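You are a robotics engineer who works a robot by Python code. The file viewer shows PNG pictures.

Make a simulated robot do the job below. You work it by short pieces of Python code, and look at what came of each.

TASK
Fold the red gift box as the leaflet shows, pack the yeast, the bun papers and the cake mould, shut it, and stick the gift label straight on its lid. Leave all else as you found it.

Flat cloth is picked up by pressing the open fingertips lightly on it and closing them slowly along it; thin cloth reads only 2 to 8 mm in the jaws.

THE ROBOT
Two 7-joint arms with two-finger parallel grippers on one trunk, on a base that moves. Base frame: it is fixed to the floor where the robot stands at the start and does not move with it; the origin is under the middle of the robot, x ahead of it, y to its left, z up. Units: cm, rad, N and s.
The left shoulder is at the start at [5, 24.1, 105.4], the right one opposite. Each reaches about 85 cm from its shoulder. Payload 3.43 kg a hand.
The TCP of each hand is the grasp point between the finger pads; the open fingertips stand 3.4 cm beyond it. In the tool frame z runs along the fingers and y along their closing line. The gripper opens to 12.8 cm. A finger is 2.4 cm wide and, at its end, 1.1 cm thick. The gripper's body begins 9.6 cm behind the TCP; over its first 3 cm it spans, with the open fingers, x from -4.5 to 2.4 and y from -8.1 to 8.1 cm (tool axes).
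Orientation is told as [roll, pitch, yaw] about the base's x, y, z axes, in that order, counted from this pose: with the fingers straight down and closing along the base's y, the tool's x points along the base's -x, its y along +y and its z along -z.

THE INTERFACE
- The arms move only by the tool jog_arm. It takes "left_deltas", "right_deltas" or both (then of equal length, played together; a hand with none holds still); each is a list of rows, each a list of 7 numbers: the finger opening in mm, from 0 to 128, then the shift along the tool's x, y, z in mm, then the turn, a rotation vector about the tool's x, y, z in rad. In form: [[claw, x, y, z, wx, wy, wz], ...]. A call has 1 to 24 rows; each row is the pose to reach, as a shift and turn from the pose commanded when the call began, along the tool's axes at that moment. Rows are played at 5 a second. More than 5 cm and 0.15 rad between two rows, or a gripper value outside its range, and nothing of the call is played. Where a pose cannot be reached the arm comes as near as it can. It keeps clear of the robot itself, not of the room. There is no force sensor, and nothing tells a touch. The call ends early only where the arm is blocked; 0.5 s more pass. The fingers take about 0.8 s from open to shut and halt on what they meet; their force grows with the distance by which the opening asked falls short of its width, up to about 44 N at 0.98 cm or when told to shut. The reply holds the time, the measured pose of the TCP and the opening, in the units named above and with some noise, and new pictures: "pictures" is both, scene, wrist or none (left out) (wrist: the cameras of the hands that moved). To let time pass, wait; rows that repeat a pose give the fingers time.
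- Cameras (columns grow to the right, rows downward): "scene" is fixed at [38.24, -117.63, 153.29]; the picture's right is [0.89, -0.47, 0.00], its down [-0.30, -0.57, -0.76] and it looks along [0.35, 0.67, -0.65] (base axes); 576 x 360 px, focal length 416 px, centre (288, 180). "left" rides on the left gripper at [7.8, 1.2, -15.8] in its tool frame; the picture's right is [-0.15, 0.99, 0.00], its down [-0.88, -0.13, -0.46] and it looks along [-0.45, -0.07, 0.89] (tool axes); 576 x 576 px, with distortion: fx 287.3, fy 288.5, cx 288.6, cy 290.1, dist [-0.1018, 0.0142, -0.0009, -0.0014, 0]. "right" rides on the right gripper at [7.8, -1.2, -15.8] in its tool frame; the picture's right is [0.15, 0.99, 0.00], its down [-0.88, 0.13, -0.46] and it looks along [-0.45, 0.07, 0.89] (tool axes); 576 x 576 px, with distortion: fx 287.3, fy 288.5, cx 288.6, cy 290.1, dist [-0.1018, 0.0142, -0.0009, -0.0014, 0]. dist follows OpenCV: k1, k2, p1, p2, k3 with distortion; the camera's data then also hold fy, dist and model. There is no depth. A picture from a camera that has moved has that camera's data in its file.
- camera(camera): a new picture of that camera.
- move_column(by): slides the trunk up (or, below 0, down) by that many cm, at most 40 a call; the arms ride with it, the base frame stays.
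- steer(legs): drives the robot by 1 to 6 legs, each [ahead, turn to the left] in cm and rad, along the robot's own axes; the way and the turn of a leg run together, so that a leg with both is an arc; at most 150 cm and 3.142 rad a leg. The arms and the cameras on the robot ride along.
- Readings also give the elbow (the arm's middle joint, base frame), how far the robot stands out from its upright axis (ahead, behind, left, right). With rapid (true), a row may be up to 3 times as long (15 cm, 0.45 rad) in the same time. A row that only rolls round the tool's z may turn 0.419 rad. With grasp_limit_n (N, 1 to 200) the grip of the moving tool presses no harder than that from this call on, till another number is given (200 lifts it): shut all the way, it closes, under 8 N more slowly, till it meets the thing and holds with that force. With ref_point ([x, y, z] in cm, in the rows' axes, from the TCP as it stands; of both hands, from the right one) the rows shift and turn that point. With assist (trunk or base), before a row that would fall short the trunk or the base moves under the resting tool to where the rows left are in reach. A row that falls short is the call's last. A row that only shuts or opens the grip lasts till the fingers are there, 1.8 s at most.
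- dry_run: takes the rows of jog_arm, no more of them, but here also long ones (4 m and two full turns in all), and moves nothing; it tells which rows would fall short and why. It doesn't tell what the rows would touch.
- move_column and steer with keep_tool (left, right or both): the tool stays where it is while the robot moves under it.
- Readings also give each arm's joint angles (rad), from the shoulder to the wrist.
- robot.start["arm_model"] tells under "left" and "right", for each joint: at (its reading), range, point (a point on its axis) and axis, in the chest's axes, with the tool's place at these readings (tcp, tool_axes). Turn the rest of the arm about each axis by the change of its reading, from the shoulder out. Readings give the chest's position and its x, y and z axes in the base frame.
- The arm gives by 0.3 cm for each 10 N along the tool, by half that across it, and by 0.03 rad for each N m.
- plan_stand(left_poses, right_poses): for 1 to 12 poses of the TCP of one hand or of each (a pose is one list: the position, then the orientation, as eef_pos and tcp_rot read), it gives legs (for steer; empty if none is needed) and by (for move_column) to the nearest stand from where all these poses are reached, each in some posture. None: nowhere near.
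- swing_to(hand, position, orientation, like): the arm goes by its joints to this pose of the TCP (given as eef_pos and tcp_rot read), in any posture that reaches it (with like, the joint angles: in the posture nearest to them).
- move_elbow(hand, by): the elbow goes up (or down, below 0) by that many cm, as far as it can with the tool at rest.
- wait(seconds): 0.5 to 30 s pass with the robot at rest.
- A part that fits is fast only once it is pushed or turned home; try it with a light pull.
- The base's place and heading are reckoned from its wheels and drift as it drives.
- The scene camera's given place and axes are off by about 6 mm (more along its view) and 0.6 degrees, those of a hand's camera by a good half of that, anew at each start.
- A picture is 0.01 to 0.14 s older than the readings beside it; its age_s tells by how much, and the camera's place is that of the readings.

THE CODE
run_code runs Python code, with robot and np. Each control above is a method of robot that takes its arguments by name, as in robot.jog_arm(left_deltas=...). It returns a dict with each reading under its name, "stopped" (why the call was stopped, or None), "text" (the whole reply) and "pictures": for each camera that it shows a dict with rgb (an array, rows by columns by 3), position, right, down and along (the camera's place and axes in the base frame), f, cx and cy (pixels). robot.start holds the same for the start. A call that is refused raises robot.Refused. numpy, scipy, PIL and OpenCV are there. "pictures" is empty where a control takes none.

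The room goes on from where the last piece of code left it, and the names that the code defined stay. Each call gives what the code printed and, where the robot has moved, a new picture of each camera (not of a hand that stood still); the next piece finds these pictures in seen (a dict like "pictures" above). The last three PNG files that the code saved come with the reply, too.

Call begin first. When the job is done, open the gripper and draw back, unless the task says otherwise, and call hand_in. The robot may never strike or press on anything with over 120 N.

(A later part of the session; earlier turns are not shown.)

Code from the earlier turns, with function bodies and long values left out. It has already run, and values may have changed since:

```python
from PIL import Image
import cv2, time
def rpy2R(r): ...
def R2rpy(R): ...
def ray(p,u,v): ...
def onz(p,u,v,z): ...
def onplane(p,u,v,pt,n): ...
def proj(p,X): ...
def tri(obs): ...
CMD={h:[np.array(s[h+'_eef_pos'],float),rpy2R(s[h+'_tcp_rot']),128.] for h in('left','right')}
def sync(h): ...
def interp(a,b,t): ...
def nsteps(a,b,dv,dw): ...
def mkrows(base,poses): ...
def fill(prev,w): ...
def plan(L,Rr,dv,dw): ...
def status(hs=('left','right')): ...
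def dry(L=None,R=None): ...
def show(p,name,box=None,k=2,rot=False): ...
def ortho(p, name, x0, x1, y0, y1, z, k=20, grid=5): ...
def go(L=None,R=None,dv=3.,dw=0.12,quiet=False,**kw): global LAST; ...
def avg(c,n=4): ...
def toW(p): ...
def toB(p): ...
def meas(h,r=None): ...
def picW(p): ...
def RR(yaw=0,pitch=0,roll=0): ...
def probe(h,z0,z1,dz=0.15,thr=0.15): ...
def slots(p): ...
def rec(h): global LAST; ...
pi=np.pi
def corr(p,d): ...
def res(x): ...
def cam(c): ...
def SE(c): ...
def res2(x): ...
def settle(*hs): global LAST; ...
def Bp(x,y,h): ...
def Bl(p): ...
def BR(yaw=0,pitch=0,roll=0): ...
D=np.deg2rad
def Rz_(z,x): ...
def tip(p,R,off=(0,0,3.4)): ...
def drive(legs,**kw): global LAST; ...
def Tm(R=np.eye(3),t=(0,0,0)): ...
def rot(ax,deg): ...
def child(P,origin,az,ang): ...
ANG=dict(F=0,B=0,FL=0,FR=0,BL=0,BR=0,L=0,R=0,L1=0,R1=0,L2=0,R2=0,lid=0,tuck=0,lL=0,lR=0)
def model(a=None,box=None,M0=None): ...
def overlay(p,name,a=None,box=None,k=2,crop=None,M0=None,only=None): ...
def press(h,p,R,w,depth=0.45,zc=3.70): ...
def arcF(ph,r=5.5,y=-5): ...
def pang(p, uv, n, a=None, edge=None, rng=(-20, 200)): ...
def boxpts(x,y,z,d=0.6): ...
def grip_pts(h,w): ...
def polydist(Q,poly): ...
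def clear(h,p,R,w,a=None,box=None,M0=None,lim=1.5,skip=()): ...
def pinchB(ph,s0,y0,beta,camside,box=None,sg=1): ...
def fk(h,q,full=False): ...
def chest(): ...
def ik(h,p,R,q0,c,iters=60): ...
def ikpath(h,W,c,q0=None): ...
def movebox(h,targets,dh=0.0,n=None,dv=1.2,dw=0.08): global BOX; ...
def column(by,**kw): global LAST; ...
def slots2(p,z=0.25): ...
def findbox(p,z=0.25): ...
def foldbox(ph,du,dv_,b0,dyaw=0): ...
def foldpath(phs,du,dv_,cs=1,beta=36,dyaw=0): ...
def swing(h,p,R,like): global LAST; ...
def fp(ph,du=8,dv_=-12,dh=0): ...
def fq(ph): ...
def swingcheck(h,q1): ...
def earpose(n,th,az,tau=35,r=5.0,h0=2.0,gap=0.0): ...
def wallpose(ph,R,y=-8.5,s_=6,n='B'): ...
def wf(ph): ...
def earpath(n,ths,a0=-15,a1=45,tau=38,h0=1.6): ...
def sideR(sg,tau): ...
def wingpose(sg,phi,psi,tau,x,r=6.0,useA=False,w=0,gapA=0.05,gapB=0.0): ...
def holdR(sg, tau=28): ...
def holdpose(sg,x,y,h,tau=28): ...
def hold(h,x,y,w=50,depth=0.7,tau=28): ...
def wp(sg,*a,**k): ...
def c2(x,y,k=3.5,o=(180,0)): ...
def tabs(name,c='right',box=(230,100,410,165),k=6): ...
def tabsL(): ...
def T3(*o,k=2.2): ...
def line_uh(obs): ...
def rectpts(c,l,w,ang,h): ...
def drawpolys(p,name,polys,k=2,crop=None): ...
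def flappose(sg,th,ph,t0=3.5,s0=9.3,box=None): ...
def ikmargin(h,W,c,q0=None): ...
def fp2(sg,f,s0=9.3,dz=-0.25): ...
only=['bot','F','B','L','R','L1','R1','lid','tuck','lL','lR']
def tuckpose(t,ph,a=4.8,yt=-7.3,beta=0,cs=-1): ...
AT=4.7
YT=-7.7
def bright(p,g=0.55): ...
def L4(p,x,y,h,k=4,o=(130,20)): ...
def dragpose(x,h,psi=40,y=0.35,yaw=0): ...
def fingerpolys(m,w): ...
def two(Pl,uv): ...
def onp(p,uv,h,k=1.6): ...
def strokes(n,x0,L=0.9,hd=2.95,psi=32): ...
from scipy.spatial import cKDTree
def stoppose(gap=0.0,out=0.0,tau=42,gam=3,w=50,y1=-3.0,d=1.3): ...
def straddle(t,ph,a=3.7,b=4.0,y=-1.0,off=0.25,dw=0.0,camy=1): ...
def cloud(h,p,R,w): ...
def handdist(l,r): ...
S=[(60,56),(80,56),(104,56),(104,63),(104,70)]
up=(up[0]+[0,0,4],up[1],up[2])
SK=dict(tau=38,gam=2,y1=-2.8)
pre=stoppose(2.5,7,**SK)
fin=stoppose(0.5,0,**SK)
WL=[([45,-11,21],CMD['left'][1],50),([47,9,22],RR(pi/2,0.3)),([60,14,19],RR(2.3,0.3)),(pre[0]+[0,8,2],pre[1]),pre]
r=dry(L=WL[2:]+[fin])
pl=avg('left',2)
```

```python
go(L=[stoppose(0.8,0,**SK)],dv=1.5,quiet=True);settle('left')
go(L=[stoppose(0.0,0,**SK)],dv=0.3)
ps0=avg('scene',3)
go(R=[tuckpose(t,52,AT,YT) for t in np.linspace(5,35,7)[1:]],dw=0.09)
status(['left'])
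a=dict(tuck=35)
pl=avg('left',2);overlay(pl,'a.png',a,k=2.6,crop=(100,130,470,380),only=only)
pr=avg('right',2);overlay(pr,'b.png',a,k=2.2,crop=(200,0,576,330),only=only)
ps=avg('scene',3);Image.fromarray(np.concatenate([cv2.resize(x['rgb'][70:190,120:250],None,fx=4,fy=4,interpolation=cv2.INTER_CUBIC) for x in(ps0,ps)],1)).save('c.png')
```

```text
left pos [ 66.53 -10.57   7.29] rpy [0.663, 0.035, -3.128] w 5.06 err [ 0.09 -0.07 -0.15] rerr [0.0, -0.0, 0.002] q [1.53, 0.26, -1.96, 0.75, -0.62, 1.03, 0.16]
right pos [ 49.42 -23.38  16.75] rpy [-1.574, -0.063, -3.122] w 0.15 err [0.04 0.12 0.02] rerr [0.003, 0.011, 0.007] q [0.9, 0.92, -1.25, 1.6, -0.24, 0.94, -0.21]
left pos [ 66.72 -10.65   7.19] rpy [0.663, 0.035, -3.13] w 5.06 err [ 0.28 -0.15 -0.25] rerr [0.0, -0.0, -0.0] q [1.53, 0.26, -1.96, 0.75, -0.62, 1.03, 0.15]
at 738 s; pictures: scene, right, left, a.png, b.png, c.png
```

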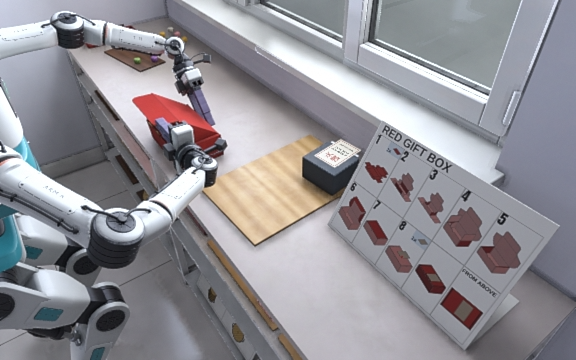

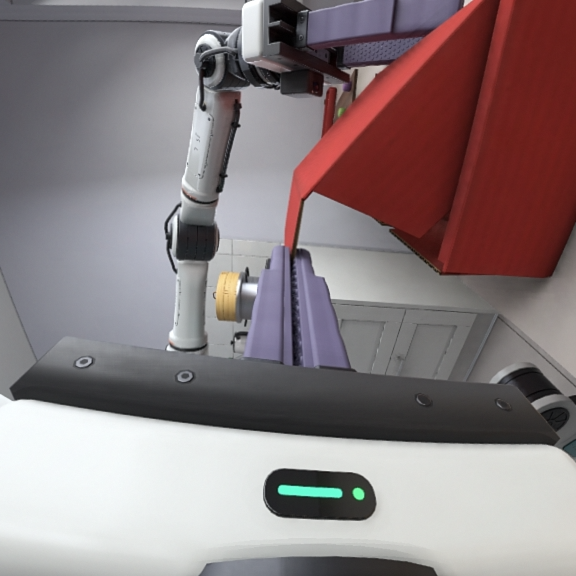

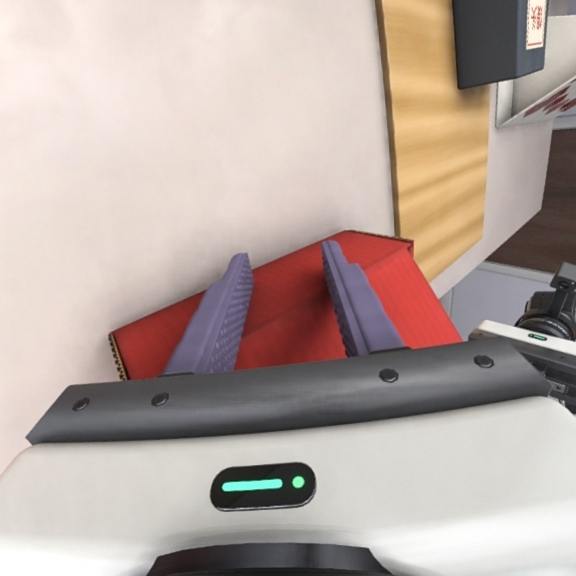

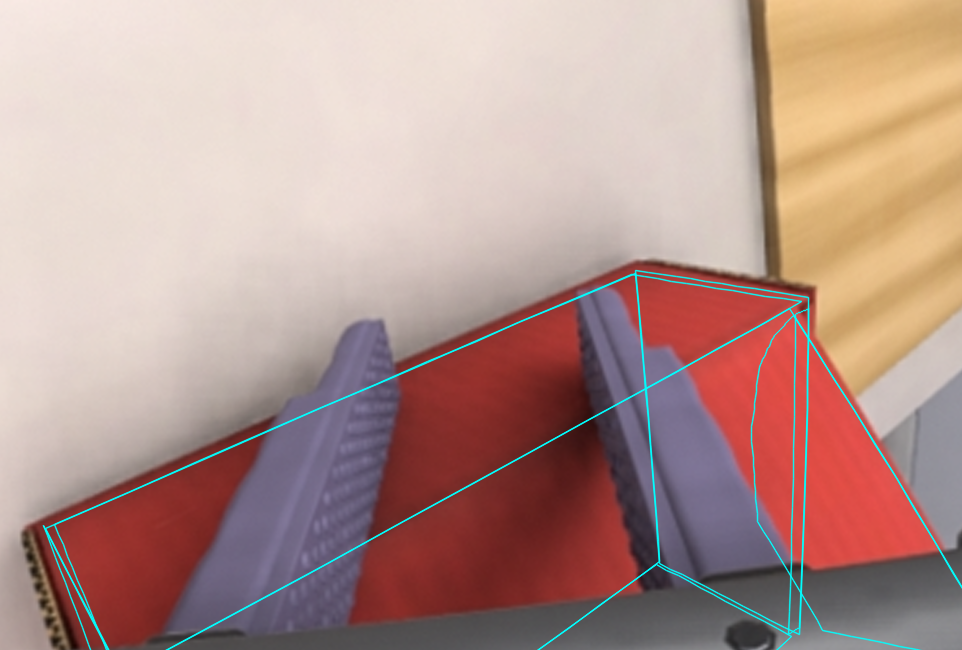

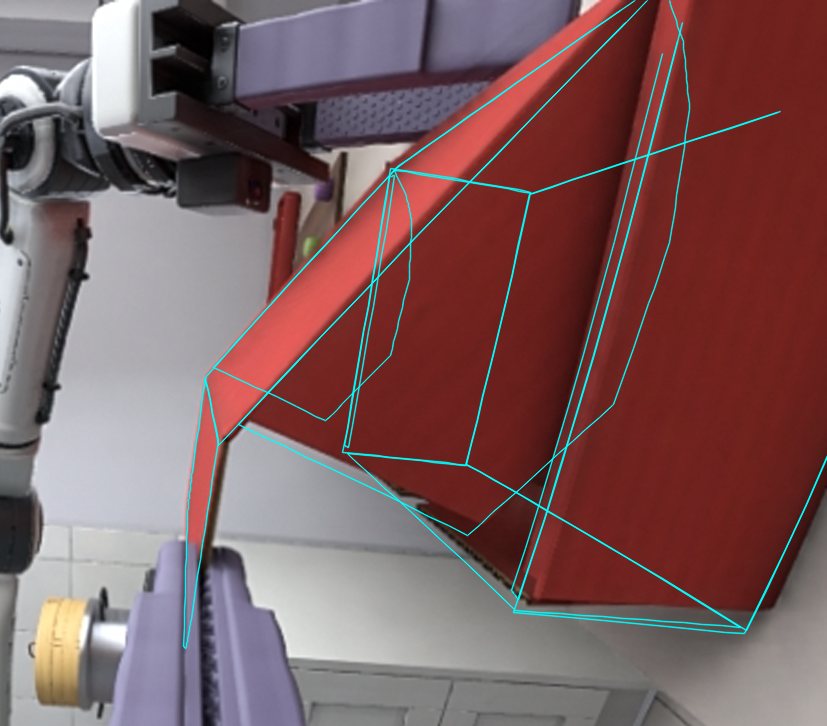

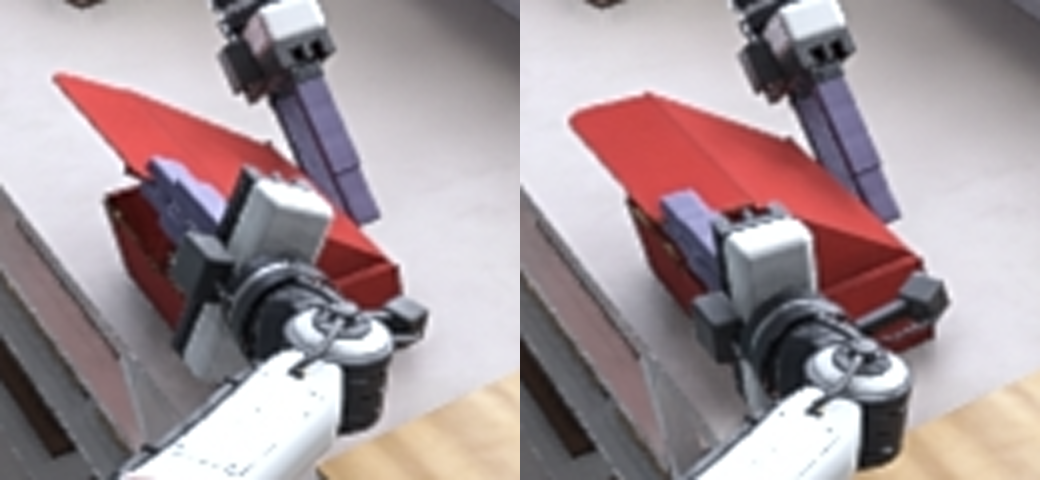

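```python
go(L=[stoppose(-0.2,0,**SK)],dv=0.3,quiet=True)
go(R=[tuckpose(t,52,AT,YT) for t in np.linspace(35,65,7)[1:]],dw=0.09)
status(['left'])
a=dict(tuck=65)
pr=avg('right',2);overlay(pr,'b.png',a,k=2.2,crop=(200,0,576,400),only=only)
ps=avg('scene',3);Image.fromarray(np.concatenate([cv2.resize(x['rgb'][70:190,120:250],None,fx=4,fy=4,interpolation=cv2.INTER_CUBIC) for x in(ps0,ps)],1)).save('c.png')
```

```text
right pos [ 49.89 -23.43  14.38] rpy [-1.573, 0.462, -3.124] w 0.15 err [0.   0.06 0.03] rerr [0.002, 0.009, 0.007] q [0.78, 0.86, -1.12, 1.52, -0.35, 0.99, -0.71]
left pos [ 66.51 -10.53   7.2 ] rpy [0.663, 0.035, -3.13] w 5.06 err [ 0.26 -0.03 -0.24] rerr [0.0, -0.0, -0.0] q [1.53, 0.27, -1.96, 0.77, -0.62, 1.02, 0.16]
at 740 s; pictures: scene, right, b.png, c.png
```

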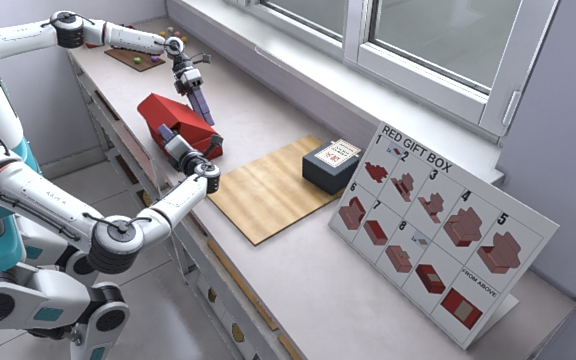

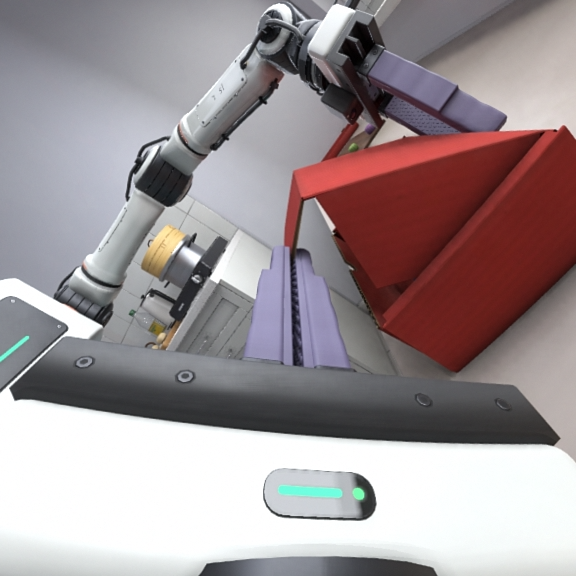

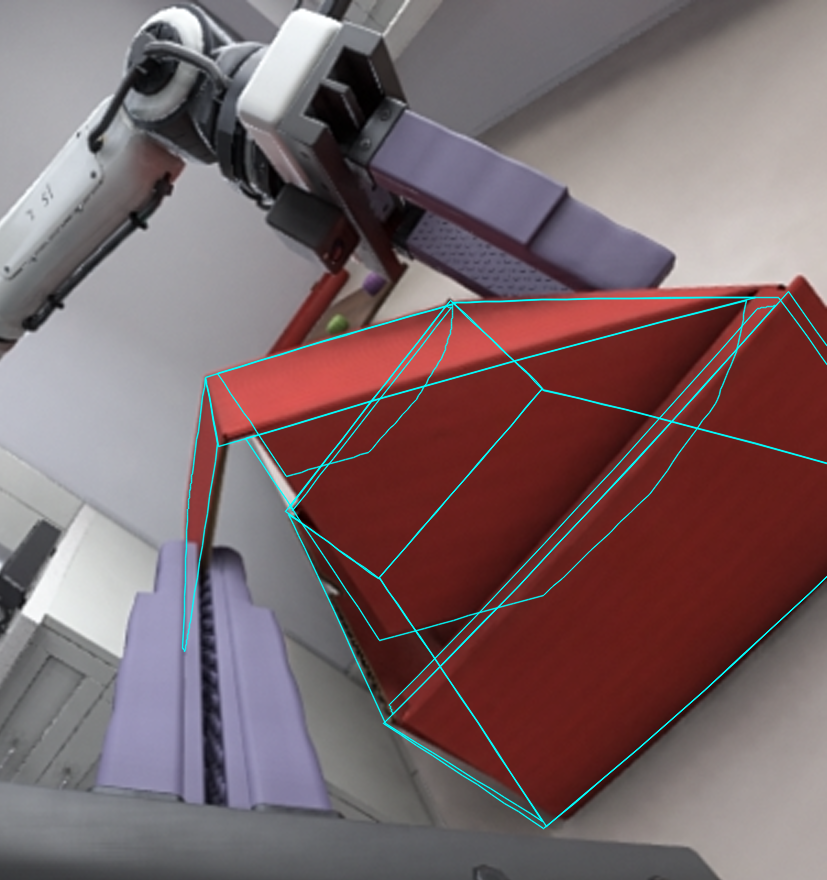

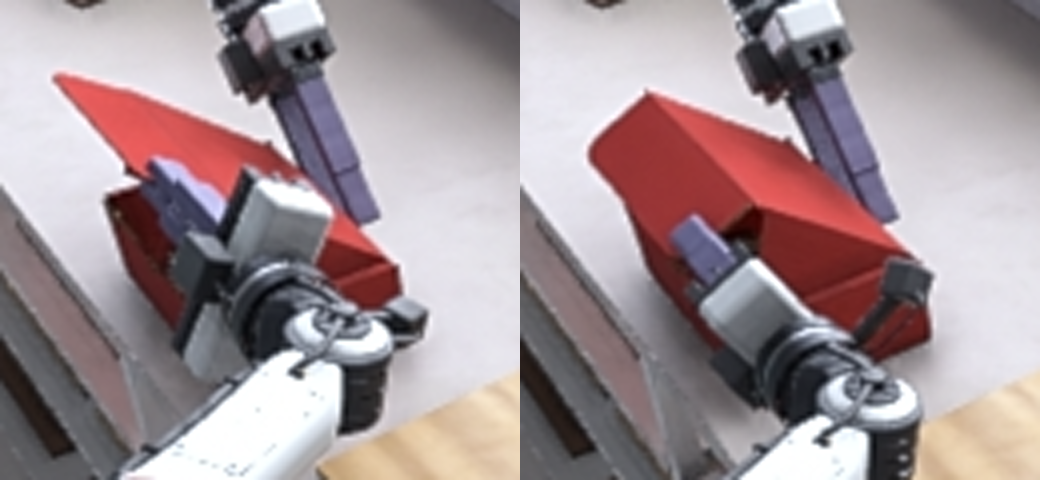

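```python
go(R=[tuckpose(t,52,AT,YT) for t in np.linspace(65,93,7)[1:]],dw=0.09)
status(['left'])
a=dict(tuck=93)
pr=avg('right',2);overlay(bright(pr,0.7),'b.png',a,k=3,crop=(230,140,576,400),only=only)
go(R=[tuckpose(t,f,AT,YT) for t,f in zip(np.linspace(93,58,7)[1:],np.linspace(52,47,7)[1:])],dw=0.11)
a=dict(tuck=58,lid=47)
pr=avg('right',2);overlay(pr,'a.png',a,k=2.2,crop=(200,0,576,400),only=only)
```

```text
right pos [ 51.49 -23.47  12.63] rpy [-1.573, 0.953, -3.128] w 0.15 err [ 0.11  0.01 -0.  ] rerr [0.001, 0.007, 0.003] q [0.73, 0.78, -1.04, 1.41, -0.43, 1.05, -1.18]
left pos [ 66.5  -10.52   7.2 ] rpy [0.663, 0.035, -3.128] w 5.02 err [ 0.25 -0.02 -0.24] rerr [0.0, -0.0, 0.002] q [1.53, 0.27, -1.96, 0.77, -0.62, 1.02, 0.16]
right pos [ 50.57 -23.55  16.33] rpy [-1.57, 0.264, -3.131] w 0.15 err [ 0.24 -0.06  0.13] rerr [-0.001, -0.002, -0.002] q [0.84, 0.88, -1.16, 1.55, -0.31, 0.96, -0.49]
at 745 s; pictures: scene, right, b.png, a.png
```

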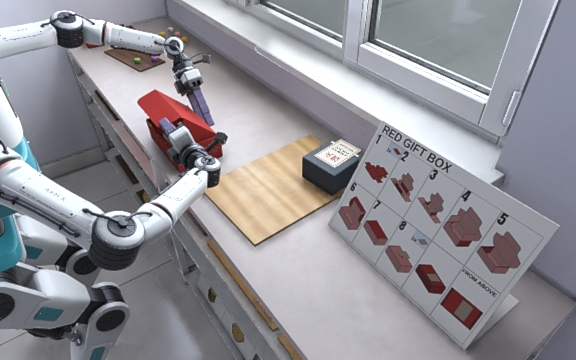

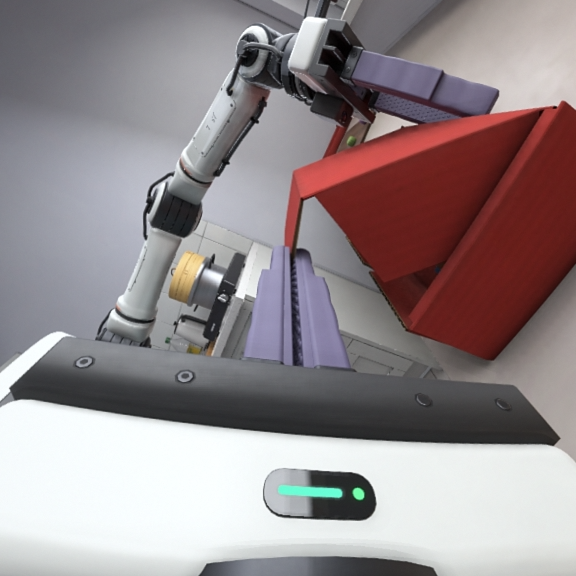

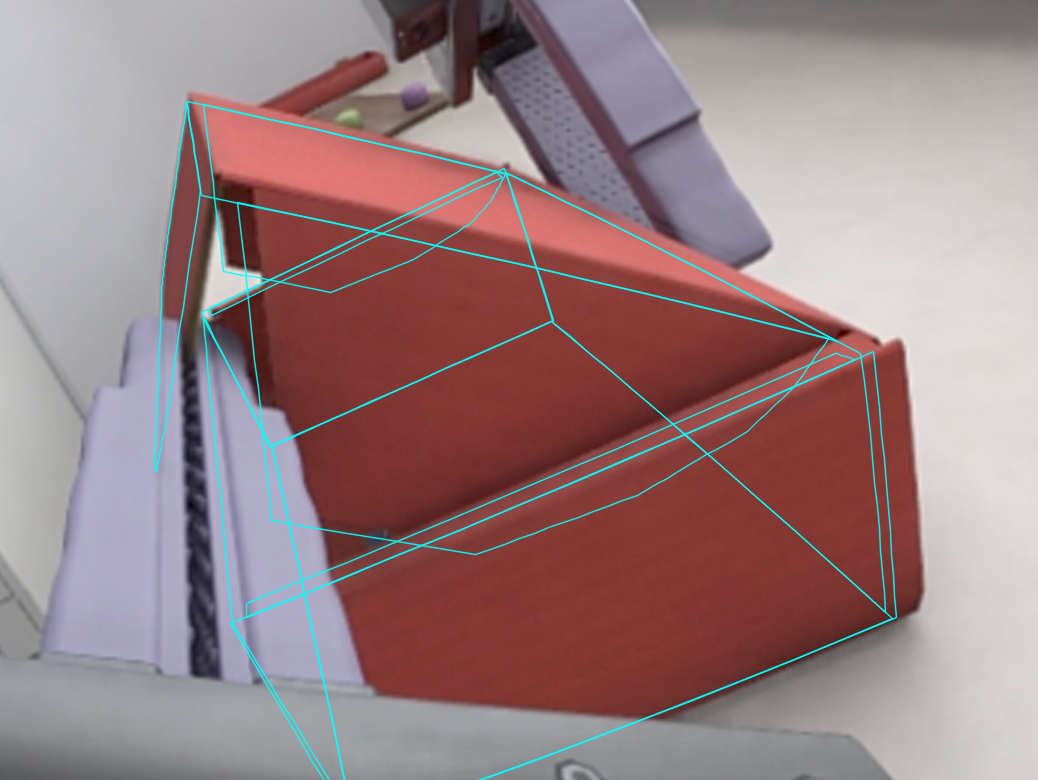

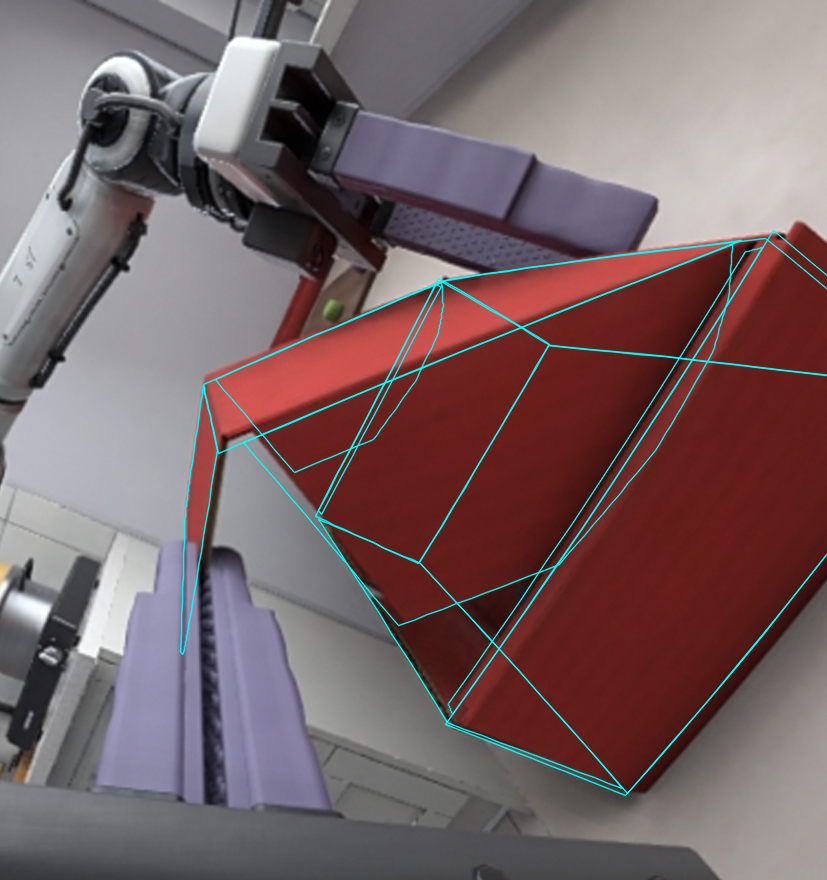

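```python
go(R=[(None,None,22)]*3,quiet=True)
LAST=robot.wait(seconds=0.6)
go(R=[tuckpose(58,47,AT,-13)+(22,)],dv=1.2)
go(R=[(None,None,70)],quiet=True);settle('right')
pr=avg('right',3);a=dict(tuck=57,lid=45);overlay(bright(pr,0.7),'a.png',a,k=3,crop=(230,100,560,380),only=only)
```

```text
right pos [ 50.51 -28.7   16.33] rpy [-1.57, 0.264, -3.132] w 2.18 err [0.11 0.09 0.13] rerr [-0.001, -0.002, -0.003] q [0.84, 0.97, -1.16, 1.5, -0.25, 1.09, -0.53]
at 750 s; pictures: scene, right, a.png
```

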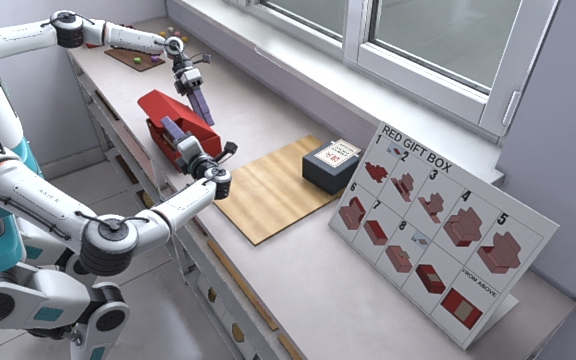

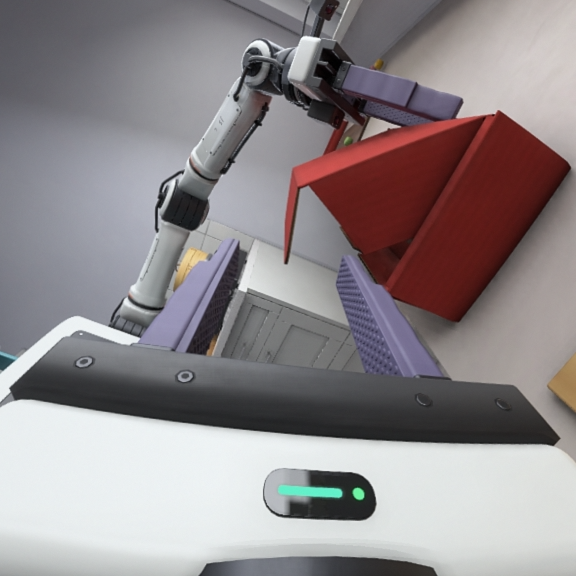

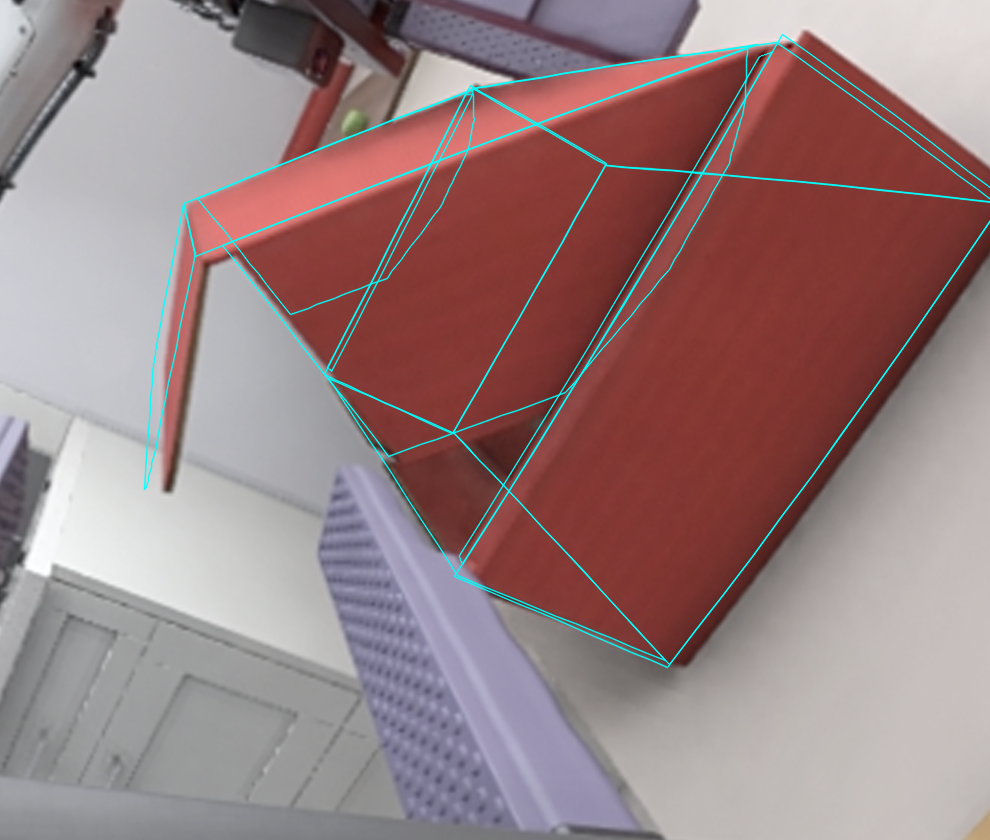

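```python
BOX=[57.88,-12.33,0.017];ANG.update(lid=45,tuck=58,B=90.5,F=88.5)
s0_=straddle(62,55)
hov=(s0_[0]+[0,0,5.5],s0_[1],s0_[2])
WR=[(CMD['right'][0]+[-1,-2,7],CMD['right'][1],70),(Bp(-6,-14,25),s0_[1],70),hov]
Lp=CMD['left']
for x in plan(None,WR,2,.12)['right']:
    c=clear('right',x[0],x[1],x[2],lim=2)
    if c: print(Bl(x[0]).round(1),c)
print([handdist(Lp,x) for x in plan(None,WR,5,.4)['right']])
S=[(62,55),(80,55),(104,55),(104,63),(104,70)]
r=dry(R=WR+[straddle(*s) for s in S])
assert 'every row' in r['text']
go(R=WR);settle('right')
pr=avg('right',3);overlay(pr,'a.png',k=2.6,crop=(100,50,476,380),only=only)
```

```text
[18.5, 19.9, 19.3, 18.6, 17.8, 16.9, 15.8, 11.8, 8.0, 5.1]
every row is in reach
right pos [ 53.79 -13.42  22.91] rpy [-0.084, -0.001, -1.549] w 6.8 err [ 0.02 -0.02  0.01] rerr [-0.001, 0.0, 0.005] q [1.78, 0.02, -1.56, 1.05, -1.32, 1.73, -0.51]
at 756 s; pictures: scene, right, a.png
```

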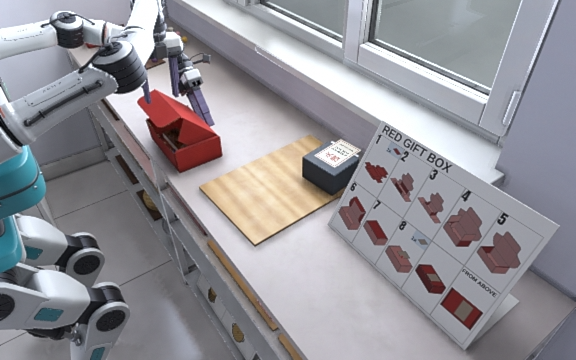

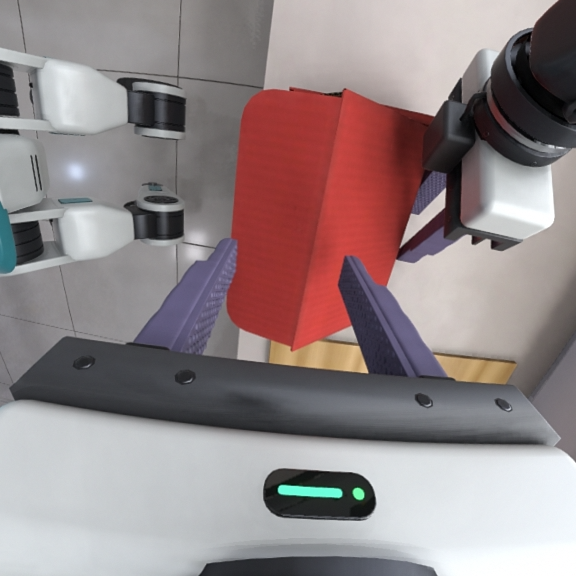

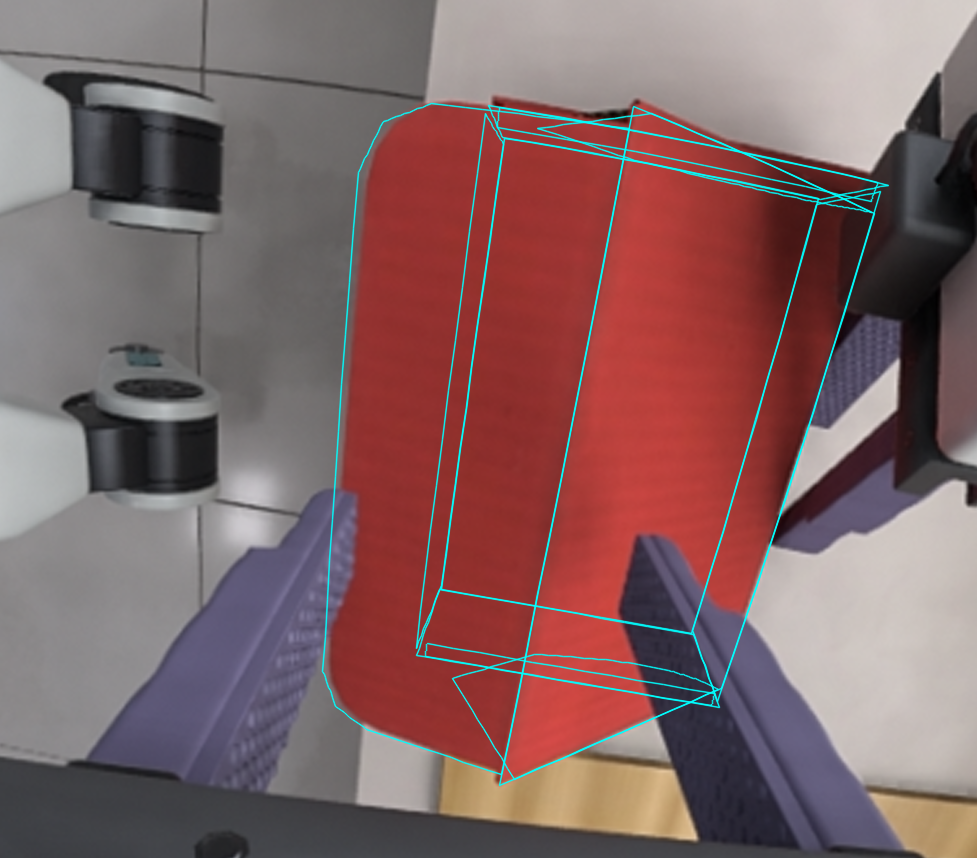

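```python
YS=-0.7
st=lambda t,f,**k: straddle(t,f,y=YS,**k)
w0=st(58,45);w0u=(w0[0]-w0[1][:,2]*1.5,w0[1],w0[2])
print(w0[1][:,2],[handdist(CMD['left'],x) for x in(w0u,w0,st(64,48),st(72,51))])
key=np.array([(58,45),(64,48),(72,51),(85,54)])
seq=[key[i]+(key[i+1]-key[i])*s for i in range(len(key)-1) for s in(.33,.66,1)]
r=dry(R=[w0u,w0]+[st(*s) for s in seq])
if 'every row' in r['text'] and handdist(CMD['left'],w0u)>2.3:
    go(R=[w0u],dv=1.5);settle('right')
    go(R=[w0]+[st(*s) for s in seq],dv=0.5)
    status(['left'])
    a=dict(tuck=85,lid=54)
    pr=avg('right',3);overlay(pr,'a.png',a,k=2.6,crop=(100,30,476,380),only=only)
    ps=avg('scene',3);show(ps,'c.png',(120,70,250,190),6)
```

```text
[-0.29 -0.   -0.96] [2.2, 2.2, 3.1, 4.1]
every row is in reach
at 756 s; pictures: scene
```

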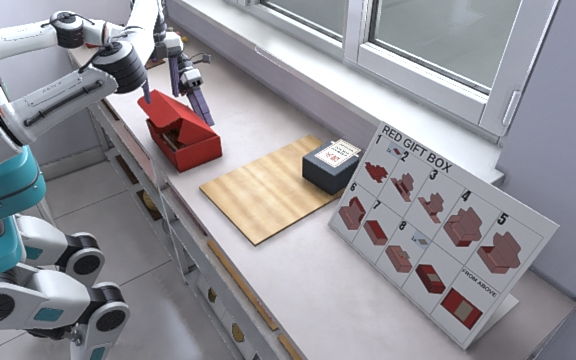

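```python
YS=-1.3
w0=st(65,48);w0u=(w0[0]-w0[1][:,2]*2.3,w0[1],w0[2])
print(w0[1][:,2],[handdist(CMD['left'],x) for x in(w0u,w0,st(72,51))],clear('right',*w0u,lim=2))
key=np.array([(65,48),(72,51),(85,54)])
seq=[key[i]+(key[i+1]-key[i])*s for i in range(len(key)-1) for s in(.33,.66,1)]
r=dry(R=[w0u,w0]+[st(*s) for s in seq])
assert 'every row' in r['text'] and handdist(CMD['left'],w0u)>3
go(R=[w0u],dv=1.5);settle('right')
go(R=[w0]+[st(*s) for s in seq],dv=0.5)
status(['left'])
a=dict(tuck=85,lid=54)
pr=avg('right',3);overlay(pr,'a.png',a,k=2.6,crop=(100,30,476,380),only=only)
ps=avg('scene',3);show(ps,'c.png',(120,70,250,190),6)
```

```text
[-0.18 -0.   -0.98] [3.3, 3.3, 4.2] {'f+:lid': 1.5, 'f-:tuck': 1.1}
every row is in reach
right pos [ 55.2  -13.56  21.01] rpy [-0.184, 0.002, -1.559] w 6.79 err [-0.19  0.11  0.12] rerr [0.002, 0.003, -0.005] q [1.73, -0.06, -1.57, 0.83, -1.3, 1.78, -0.64]
right pos [ 53.76 -14.    16.76] rpy [0.083, -0.002, -1.55] w 6.5 err [ 0.05 -0.3  -0.23] rerr [-0.002, 0.005, 0.004] q [1.72, 0.12, -1.64, 1.35, -1.49, 1.53, -0.35]
left pos [ 66.34 -10.51   7.25] rpy [0.66, 0.033, -3.129] w 5.02 err [ 0.09 -0.01 -0.19] rerr [0.003, 0.002, 0.001] q [1.54, 0.27, -1.96, 0.77, -0.62, 1.03, 0.16]
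at 760 s; pictures: scene, right, a.png, c.png
```

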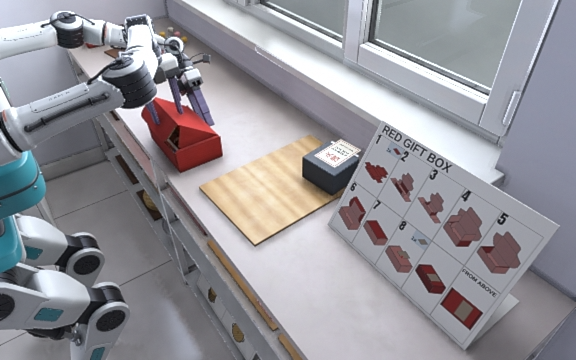

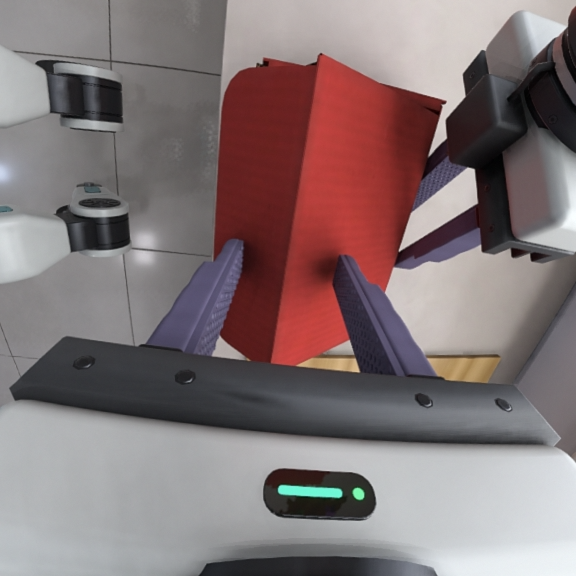

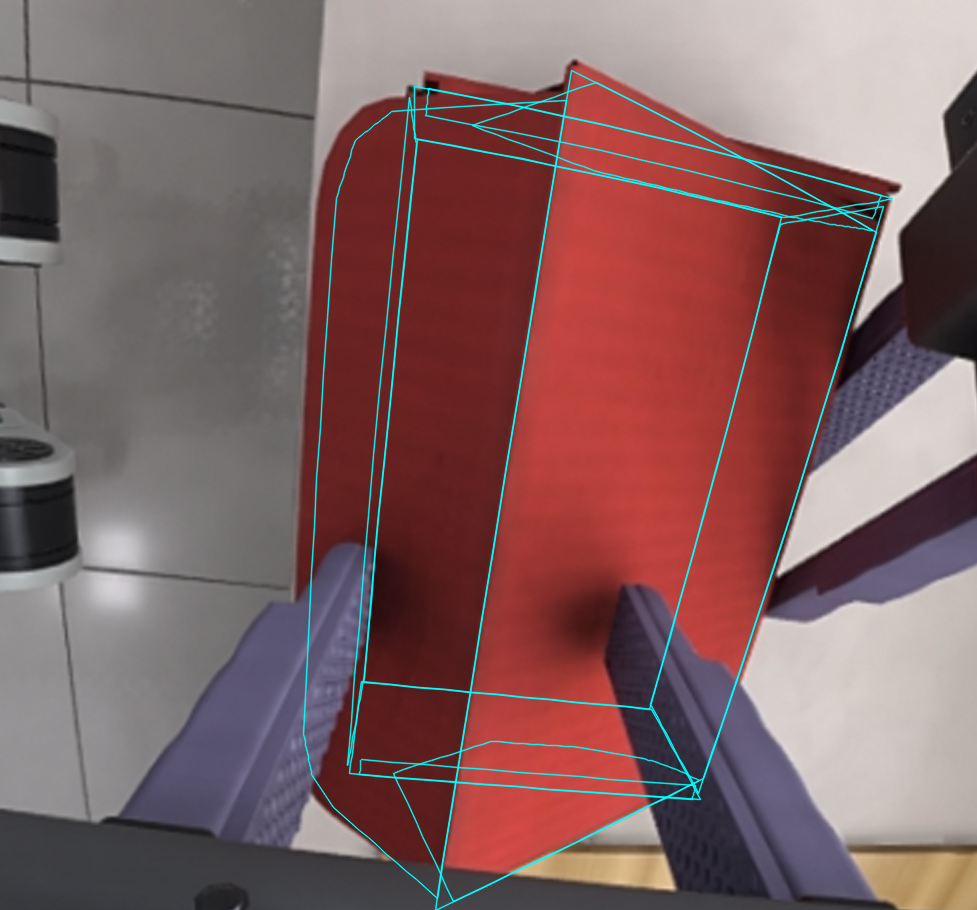

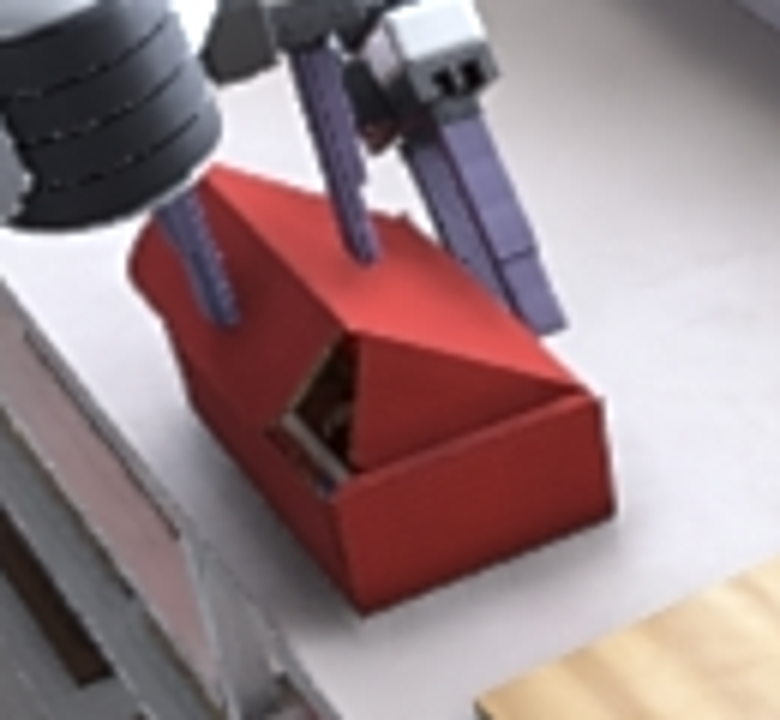

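```python
LAST=robot.wait(seconds=1.0);status(['right']);print(CMD['right'][2])
from scipy.optimize import brentq
WFIX=CMD['right'][2]
def st2(t,f,a=3.7,w=None):
    w=w or WFIX
    b=brentq(lambda b:straddle(t,f,a=a,b=b,y=YS)[2]-w,1.5,12)
    p,R,_=straddle(t,f,a=a,b=b,y=YS);return p,R,w
for s in((85,54),(92,54),(104,55),(104,70)):
    x=st2(*s);print(s,Bl(x[0]).round(1),x[1][:,2].round(2),handdist(CMD['left'],x))
pr=avg('right',3);overlay(pr,'a.png',dict(tuck=85,lid=54),k=2.6,crop=(100,30,476,380),only=only)
```

```text
right pos [ 53.77 -14.03  16.73] rpy [0.082, -0.002, -1.552] w 6.07 err [ 0.06 -0.33 -0.26] rerr [-0.002, 0.006, 0.002] q [1.72, 0.12, -1.64, 1.35, -1.49, 1.53, -0.35]
60.182443540571185
(85, 54) [-4.2 -1.3 17. ] [ 0.09  0.   -1.  ] 5.4
(92, 54) [-3.9 -1.3 16.7] [ 0.1  0.  -1. ] 5.2
(104, 55) [-3.3 -1.3 16.1] [ 0.1   0.   -0.99] 4.7
(104, 70) [-5.1 -1.3 13.1] [ 0.36  0.01 -0.93] 7.0
at 761 s; pictures: scene, right, a.png
```

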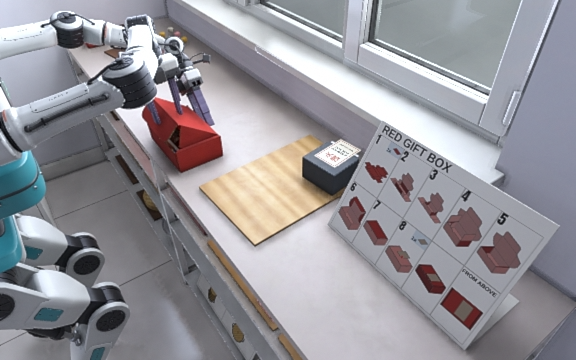

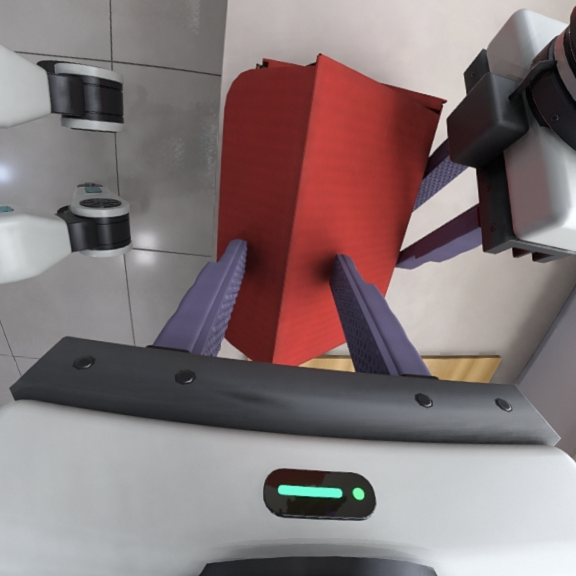

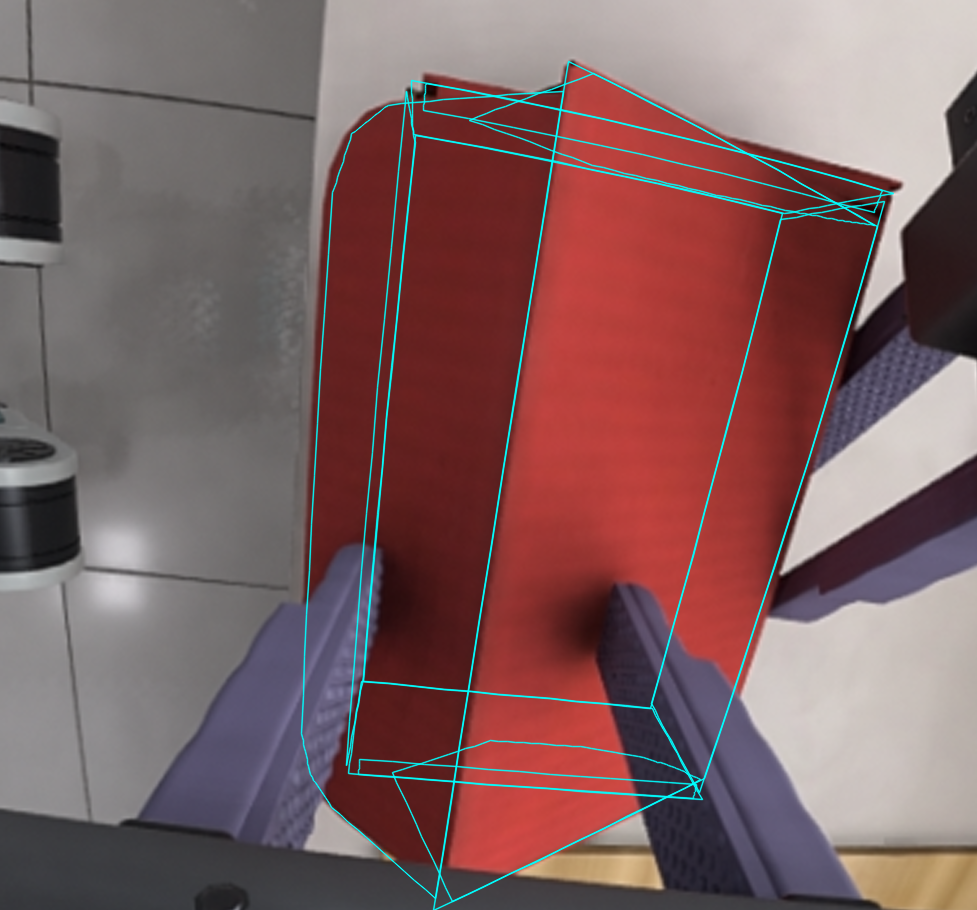

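```python
go(R=[st2(t,f) for t,f in zip(np.linspace(85,101,7)[1:],np.linspace(54,55.5,7)[1:])],dv=0.4)
LAST=robot.wait(seconds=0.5);status()
a=dict(tuck=101,lid=55.5)
pr=avg('right',3);overlay(bright(pr,0.75),'a.png',a,k=3.2,crop=(170,30,476,380),only=['F','lid','tuck'])
ps=avg('scene',3);show(bright(ps,0.7),'c.png',(130,85,240,185),8)
```

```text
right pos [ 54.24 -13.83  15.94] rpy [0.107, -0.001, -1.553] w 6.07 err [-0.07 -0.14 -0.17] rerr [-0.001, 0.011, 0.001] q [1.71, 0.12, -1.65, 1.35, -1.52, 1.5, -0.34]
left pos [ 66.36 -10.51   7.26] rpy [0.66, 0.033, -3.129] w 5.05 err [ 0.11 -0.   -0.18] rerr [0.003, 0.002, 0.001] q [1.54, 0.27, -1.96, 0.77, -0.62, 1.03, 0.16]
right pos [ 54.25 -13.83  15.92] rpy [0.107, -0.001, -1.553] w 6.07 err [-0.06 -0.14 -0.19] rerr [-0.001, 0.011, 0.001] q [1.71, 0.12, -1.65, 1.35, -1.52, 1.5, -0.34]
at 764 s; pictures: scene, right, a.png, c.png
```

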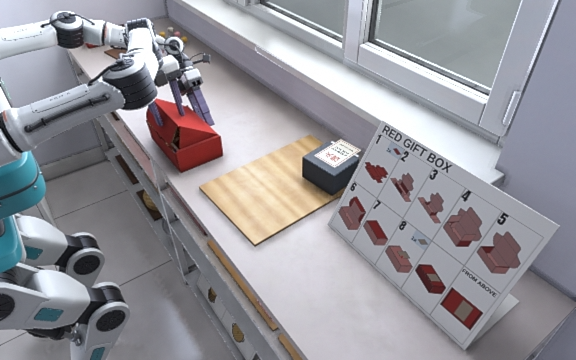

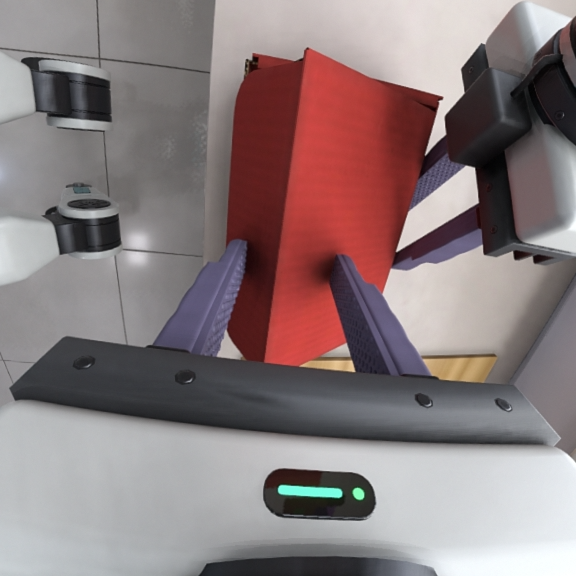

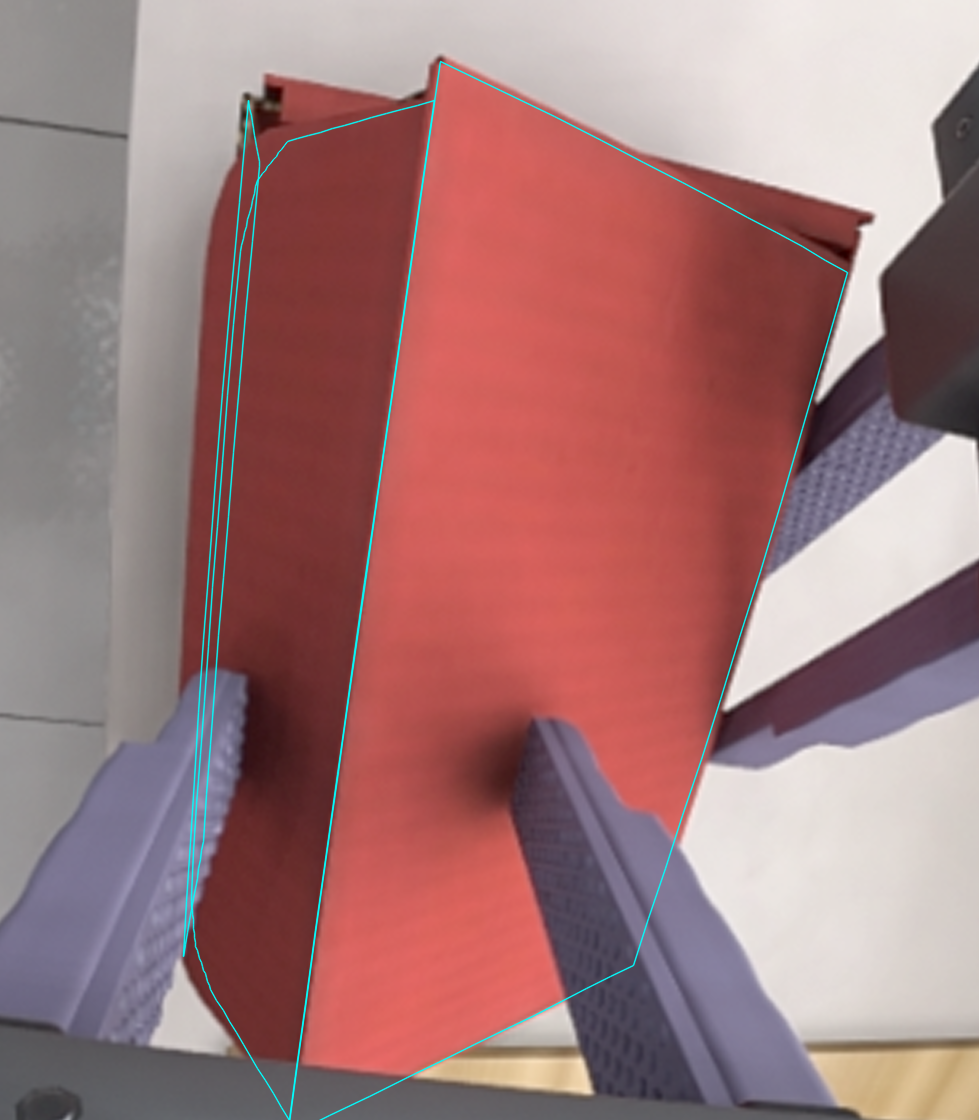

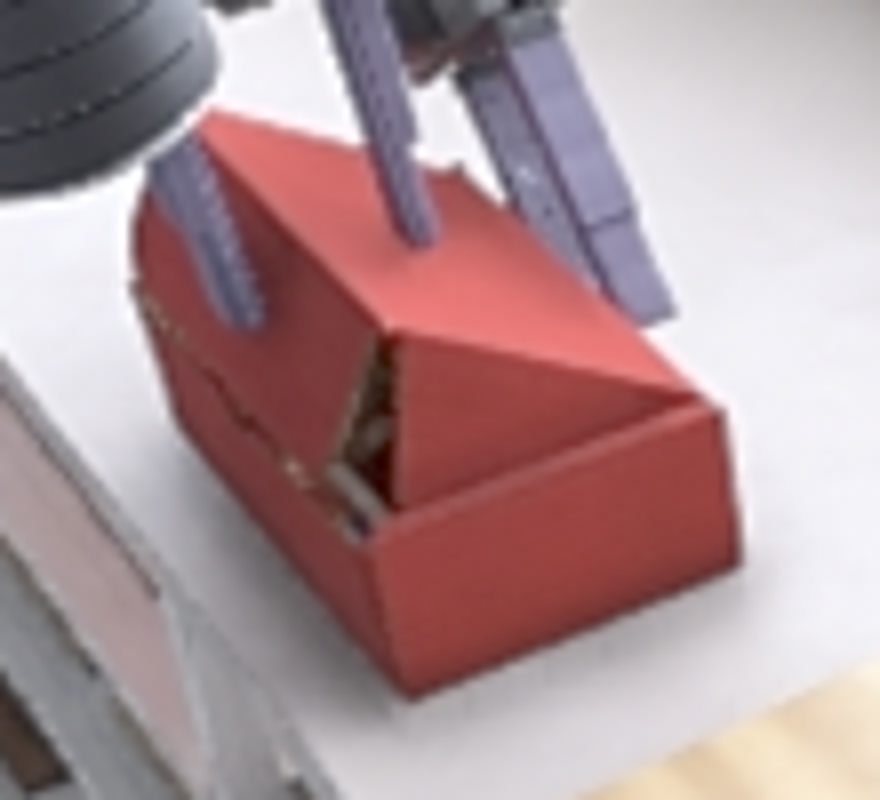

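```python
go(R=[st2(t,f) for t,f in zip(np.linspace(101,109,4)[1:],np.linspace(55.5,56.5,4)[1:])],dv=0.3)
LAST=robot.wait(seconds=0.5);status(['left'])
a=dict(tuck=103,lid=56.5)
pr=avg('right',3);overlay(bright(pr,0.75),'a.png',a,k=3.2,crop=(170,30,476,380),only=['F','lid','tuck'])
ps=avg('scene',3);show(bright(ps,0.7),'c.png',(130,85,240,185),8)
```

```text
right pos [ 54.7  -13.96  15.56] rpy [0.106, -0.001, -1.554] w 6.07 err [-0.03 -0.27 -0.11] rerr [-0.001, 0.008, -0.0] q [1.7, 0.12, -1.66, 1.33, -1.53, 1.5, -0.36]
left pos [ 66.39 -10.5    7.26] rpy [0.664, 0.034, -3.125] w 5.05 err [ 0.14  0.   -0.18] rerr [-0.001, 0.001, 0.005] q [1.54, 0.27, -1.96, 0.77, -0.62, 1.03, 0.16]
at 765 s; pictures: scene, right, a.png, c.png
```

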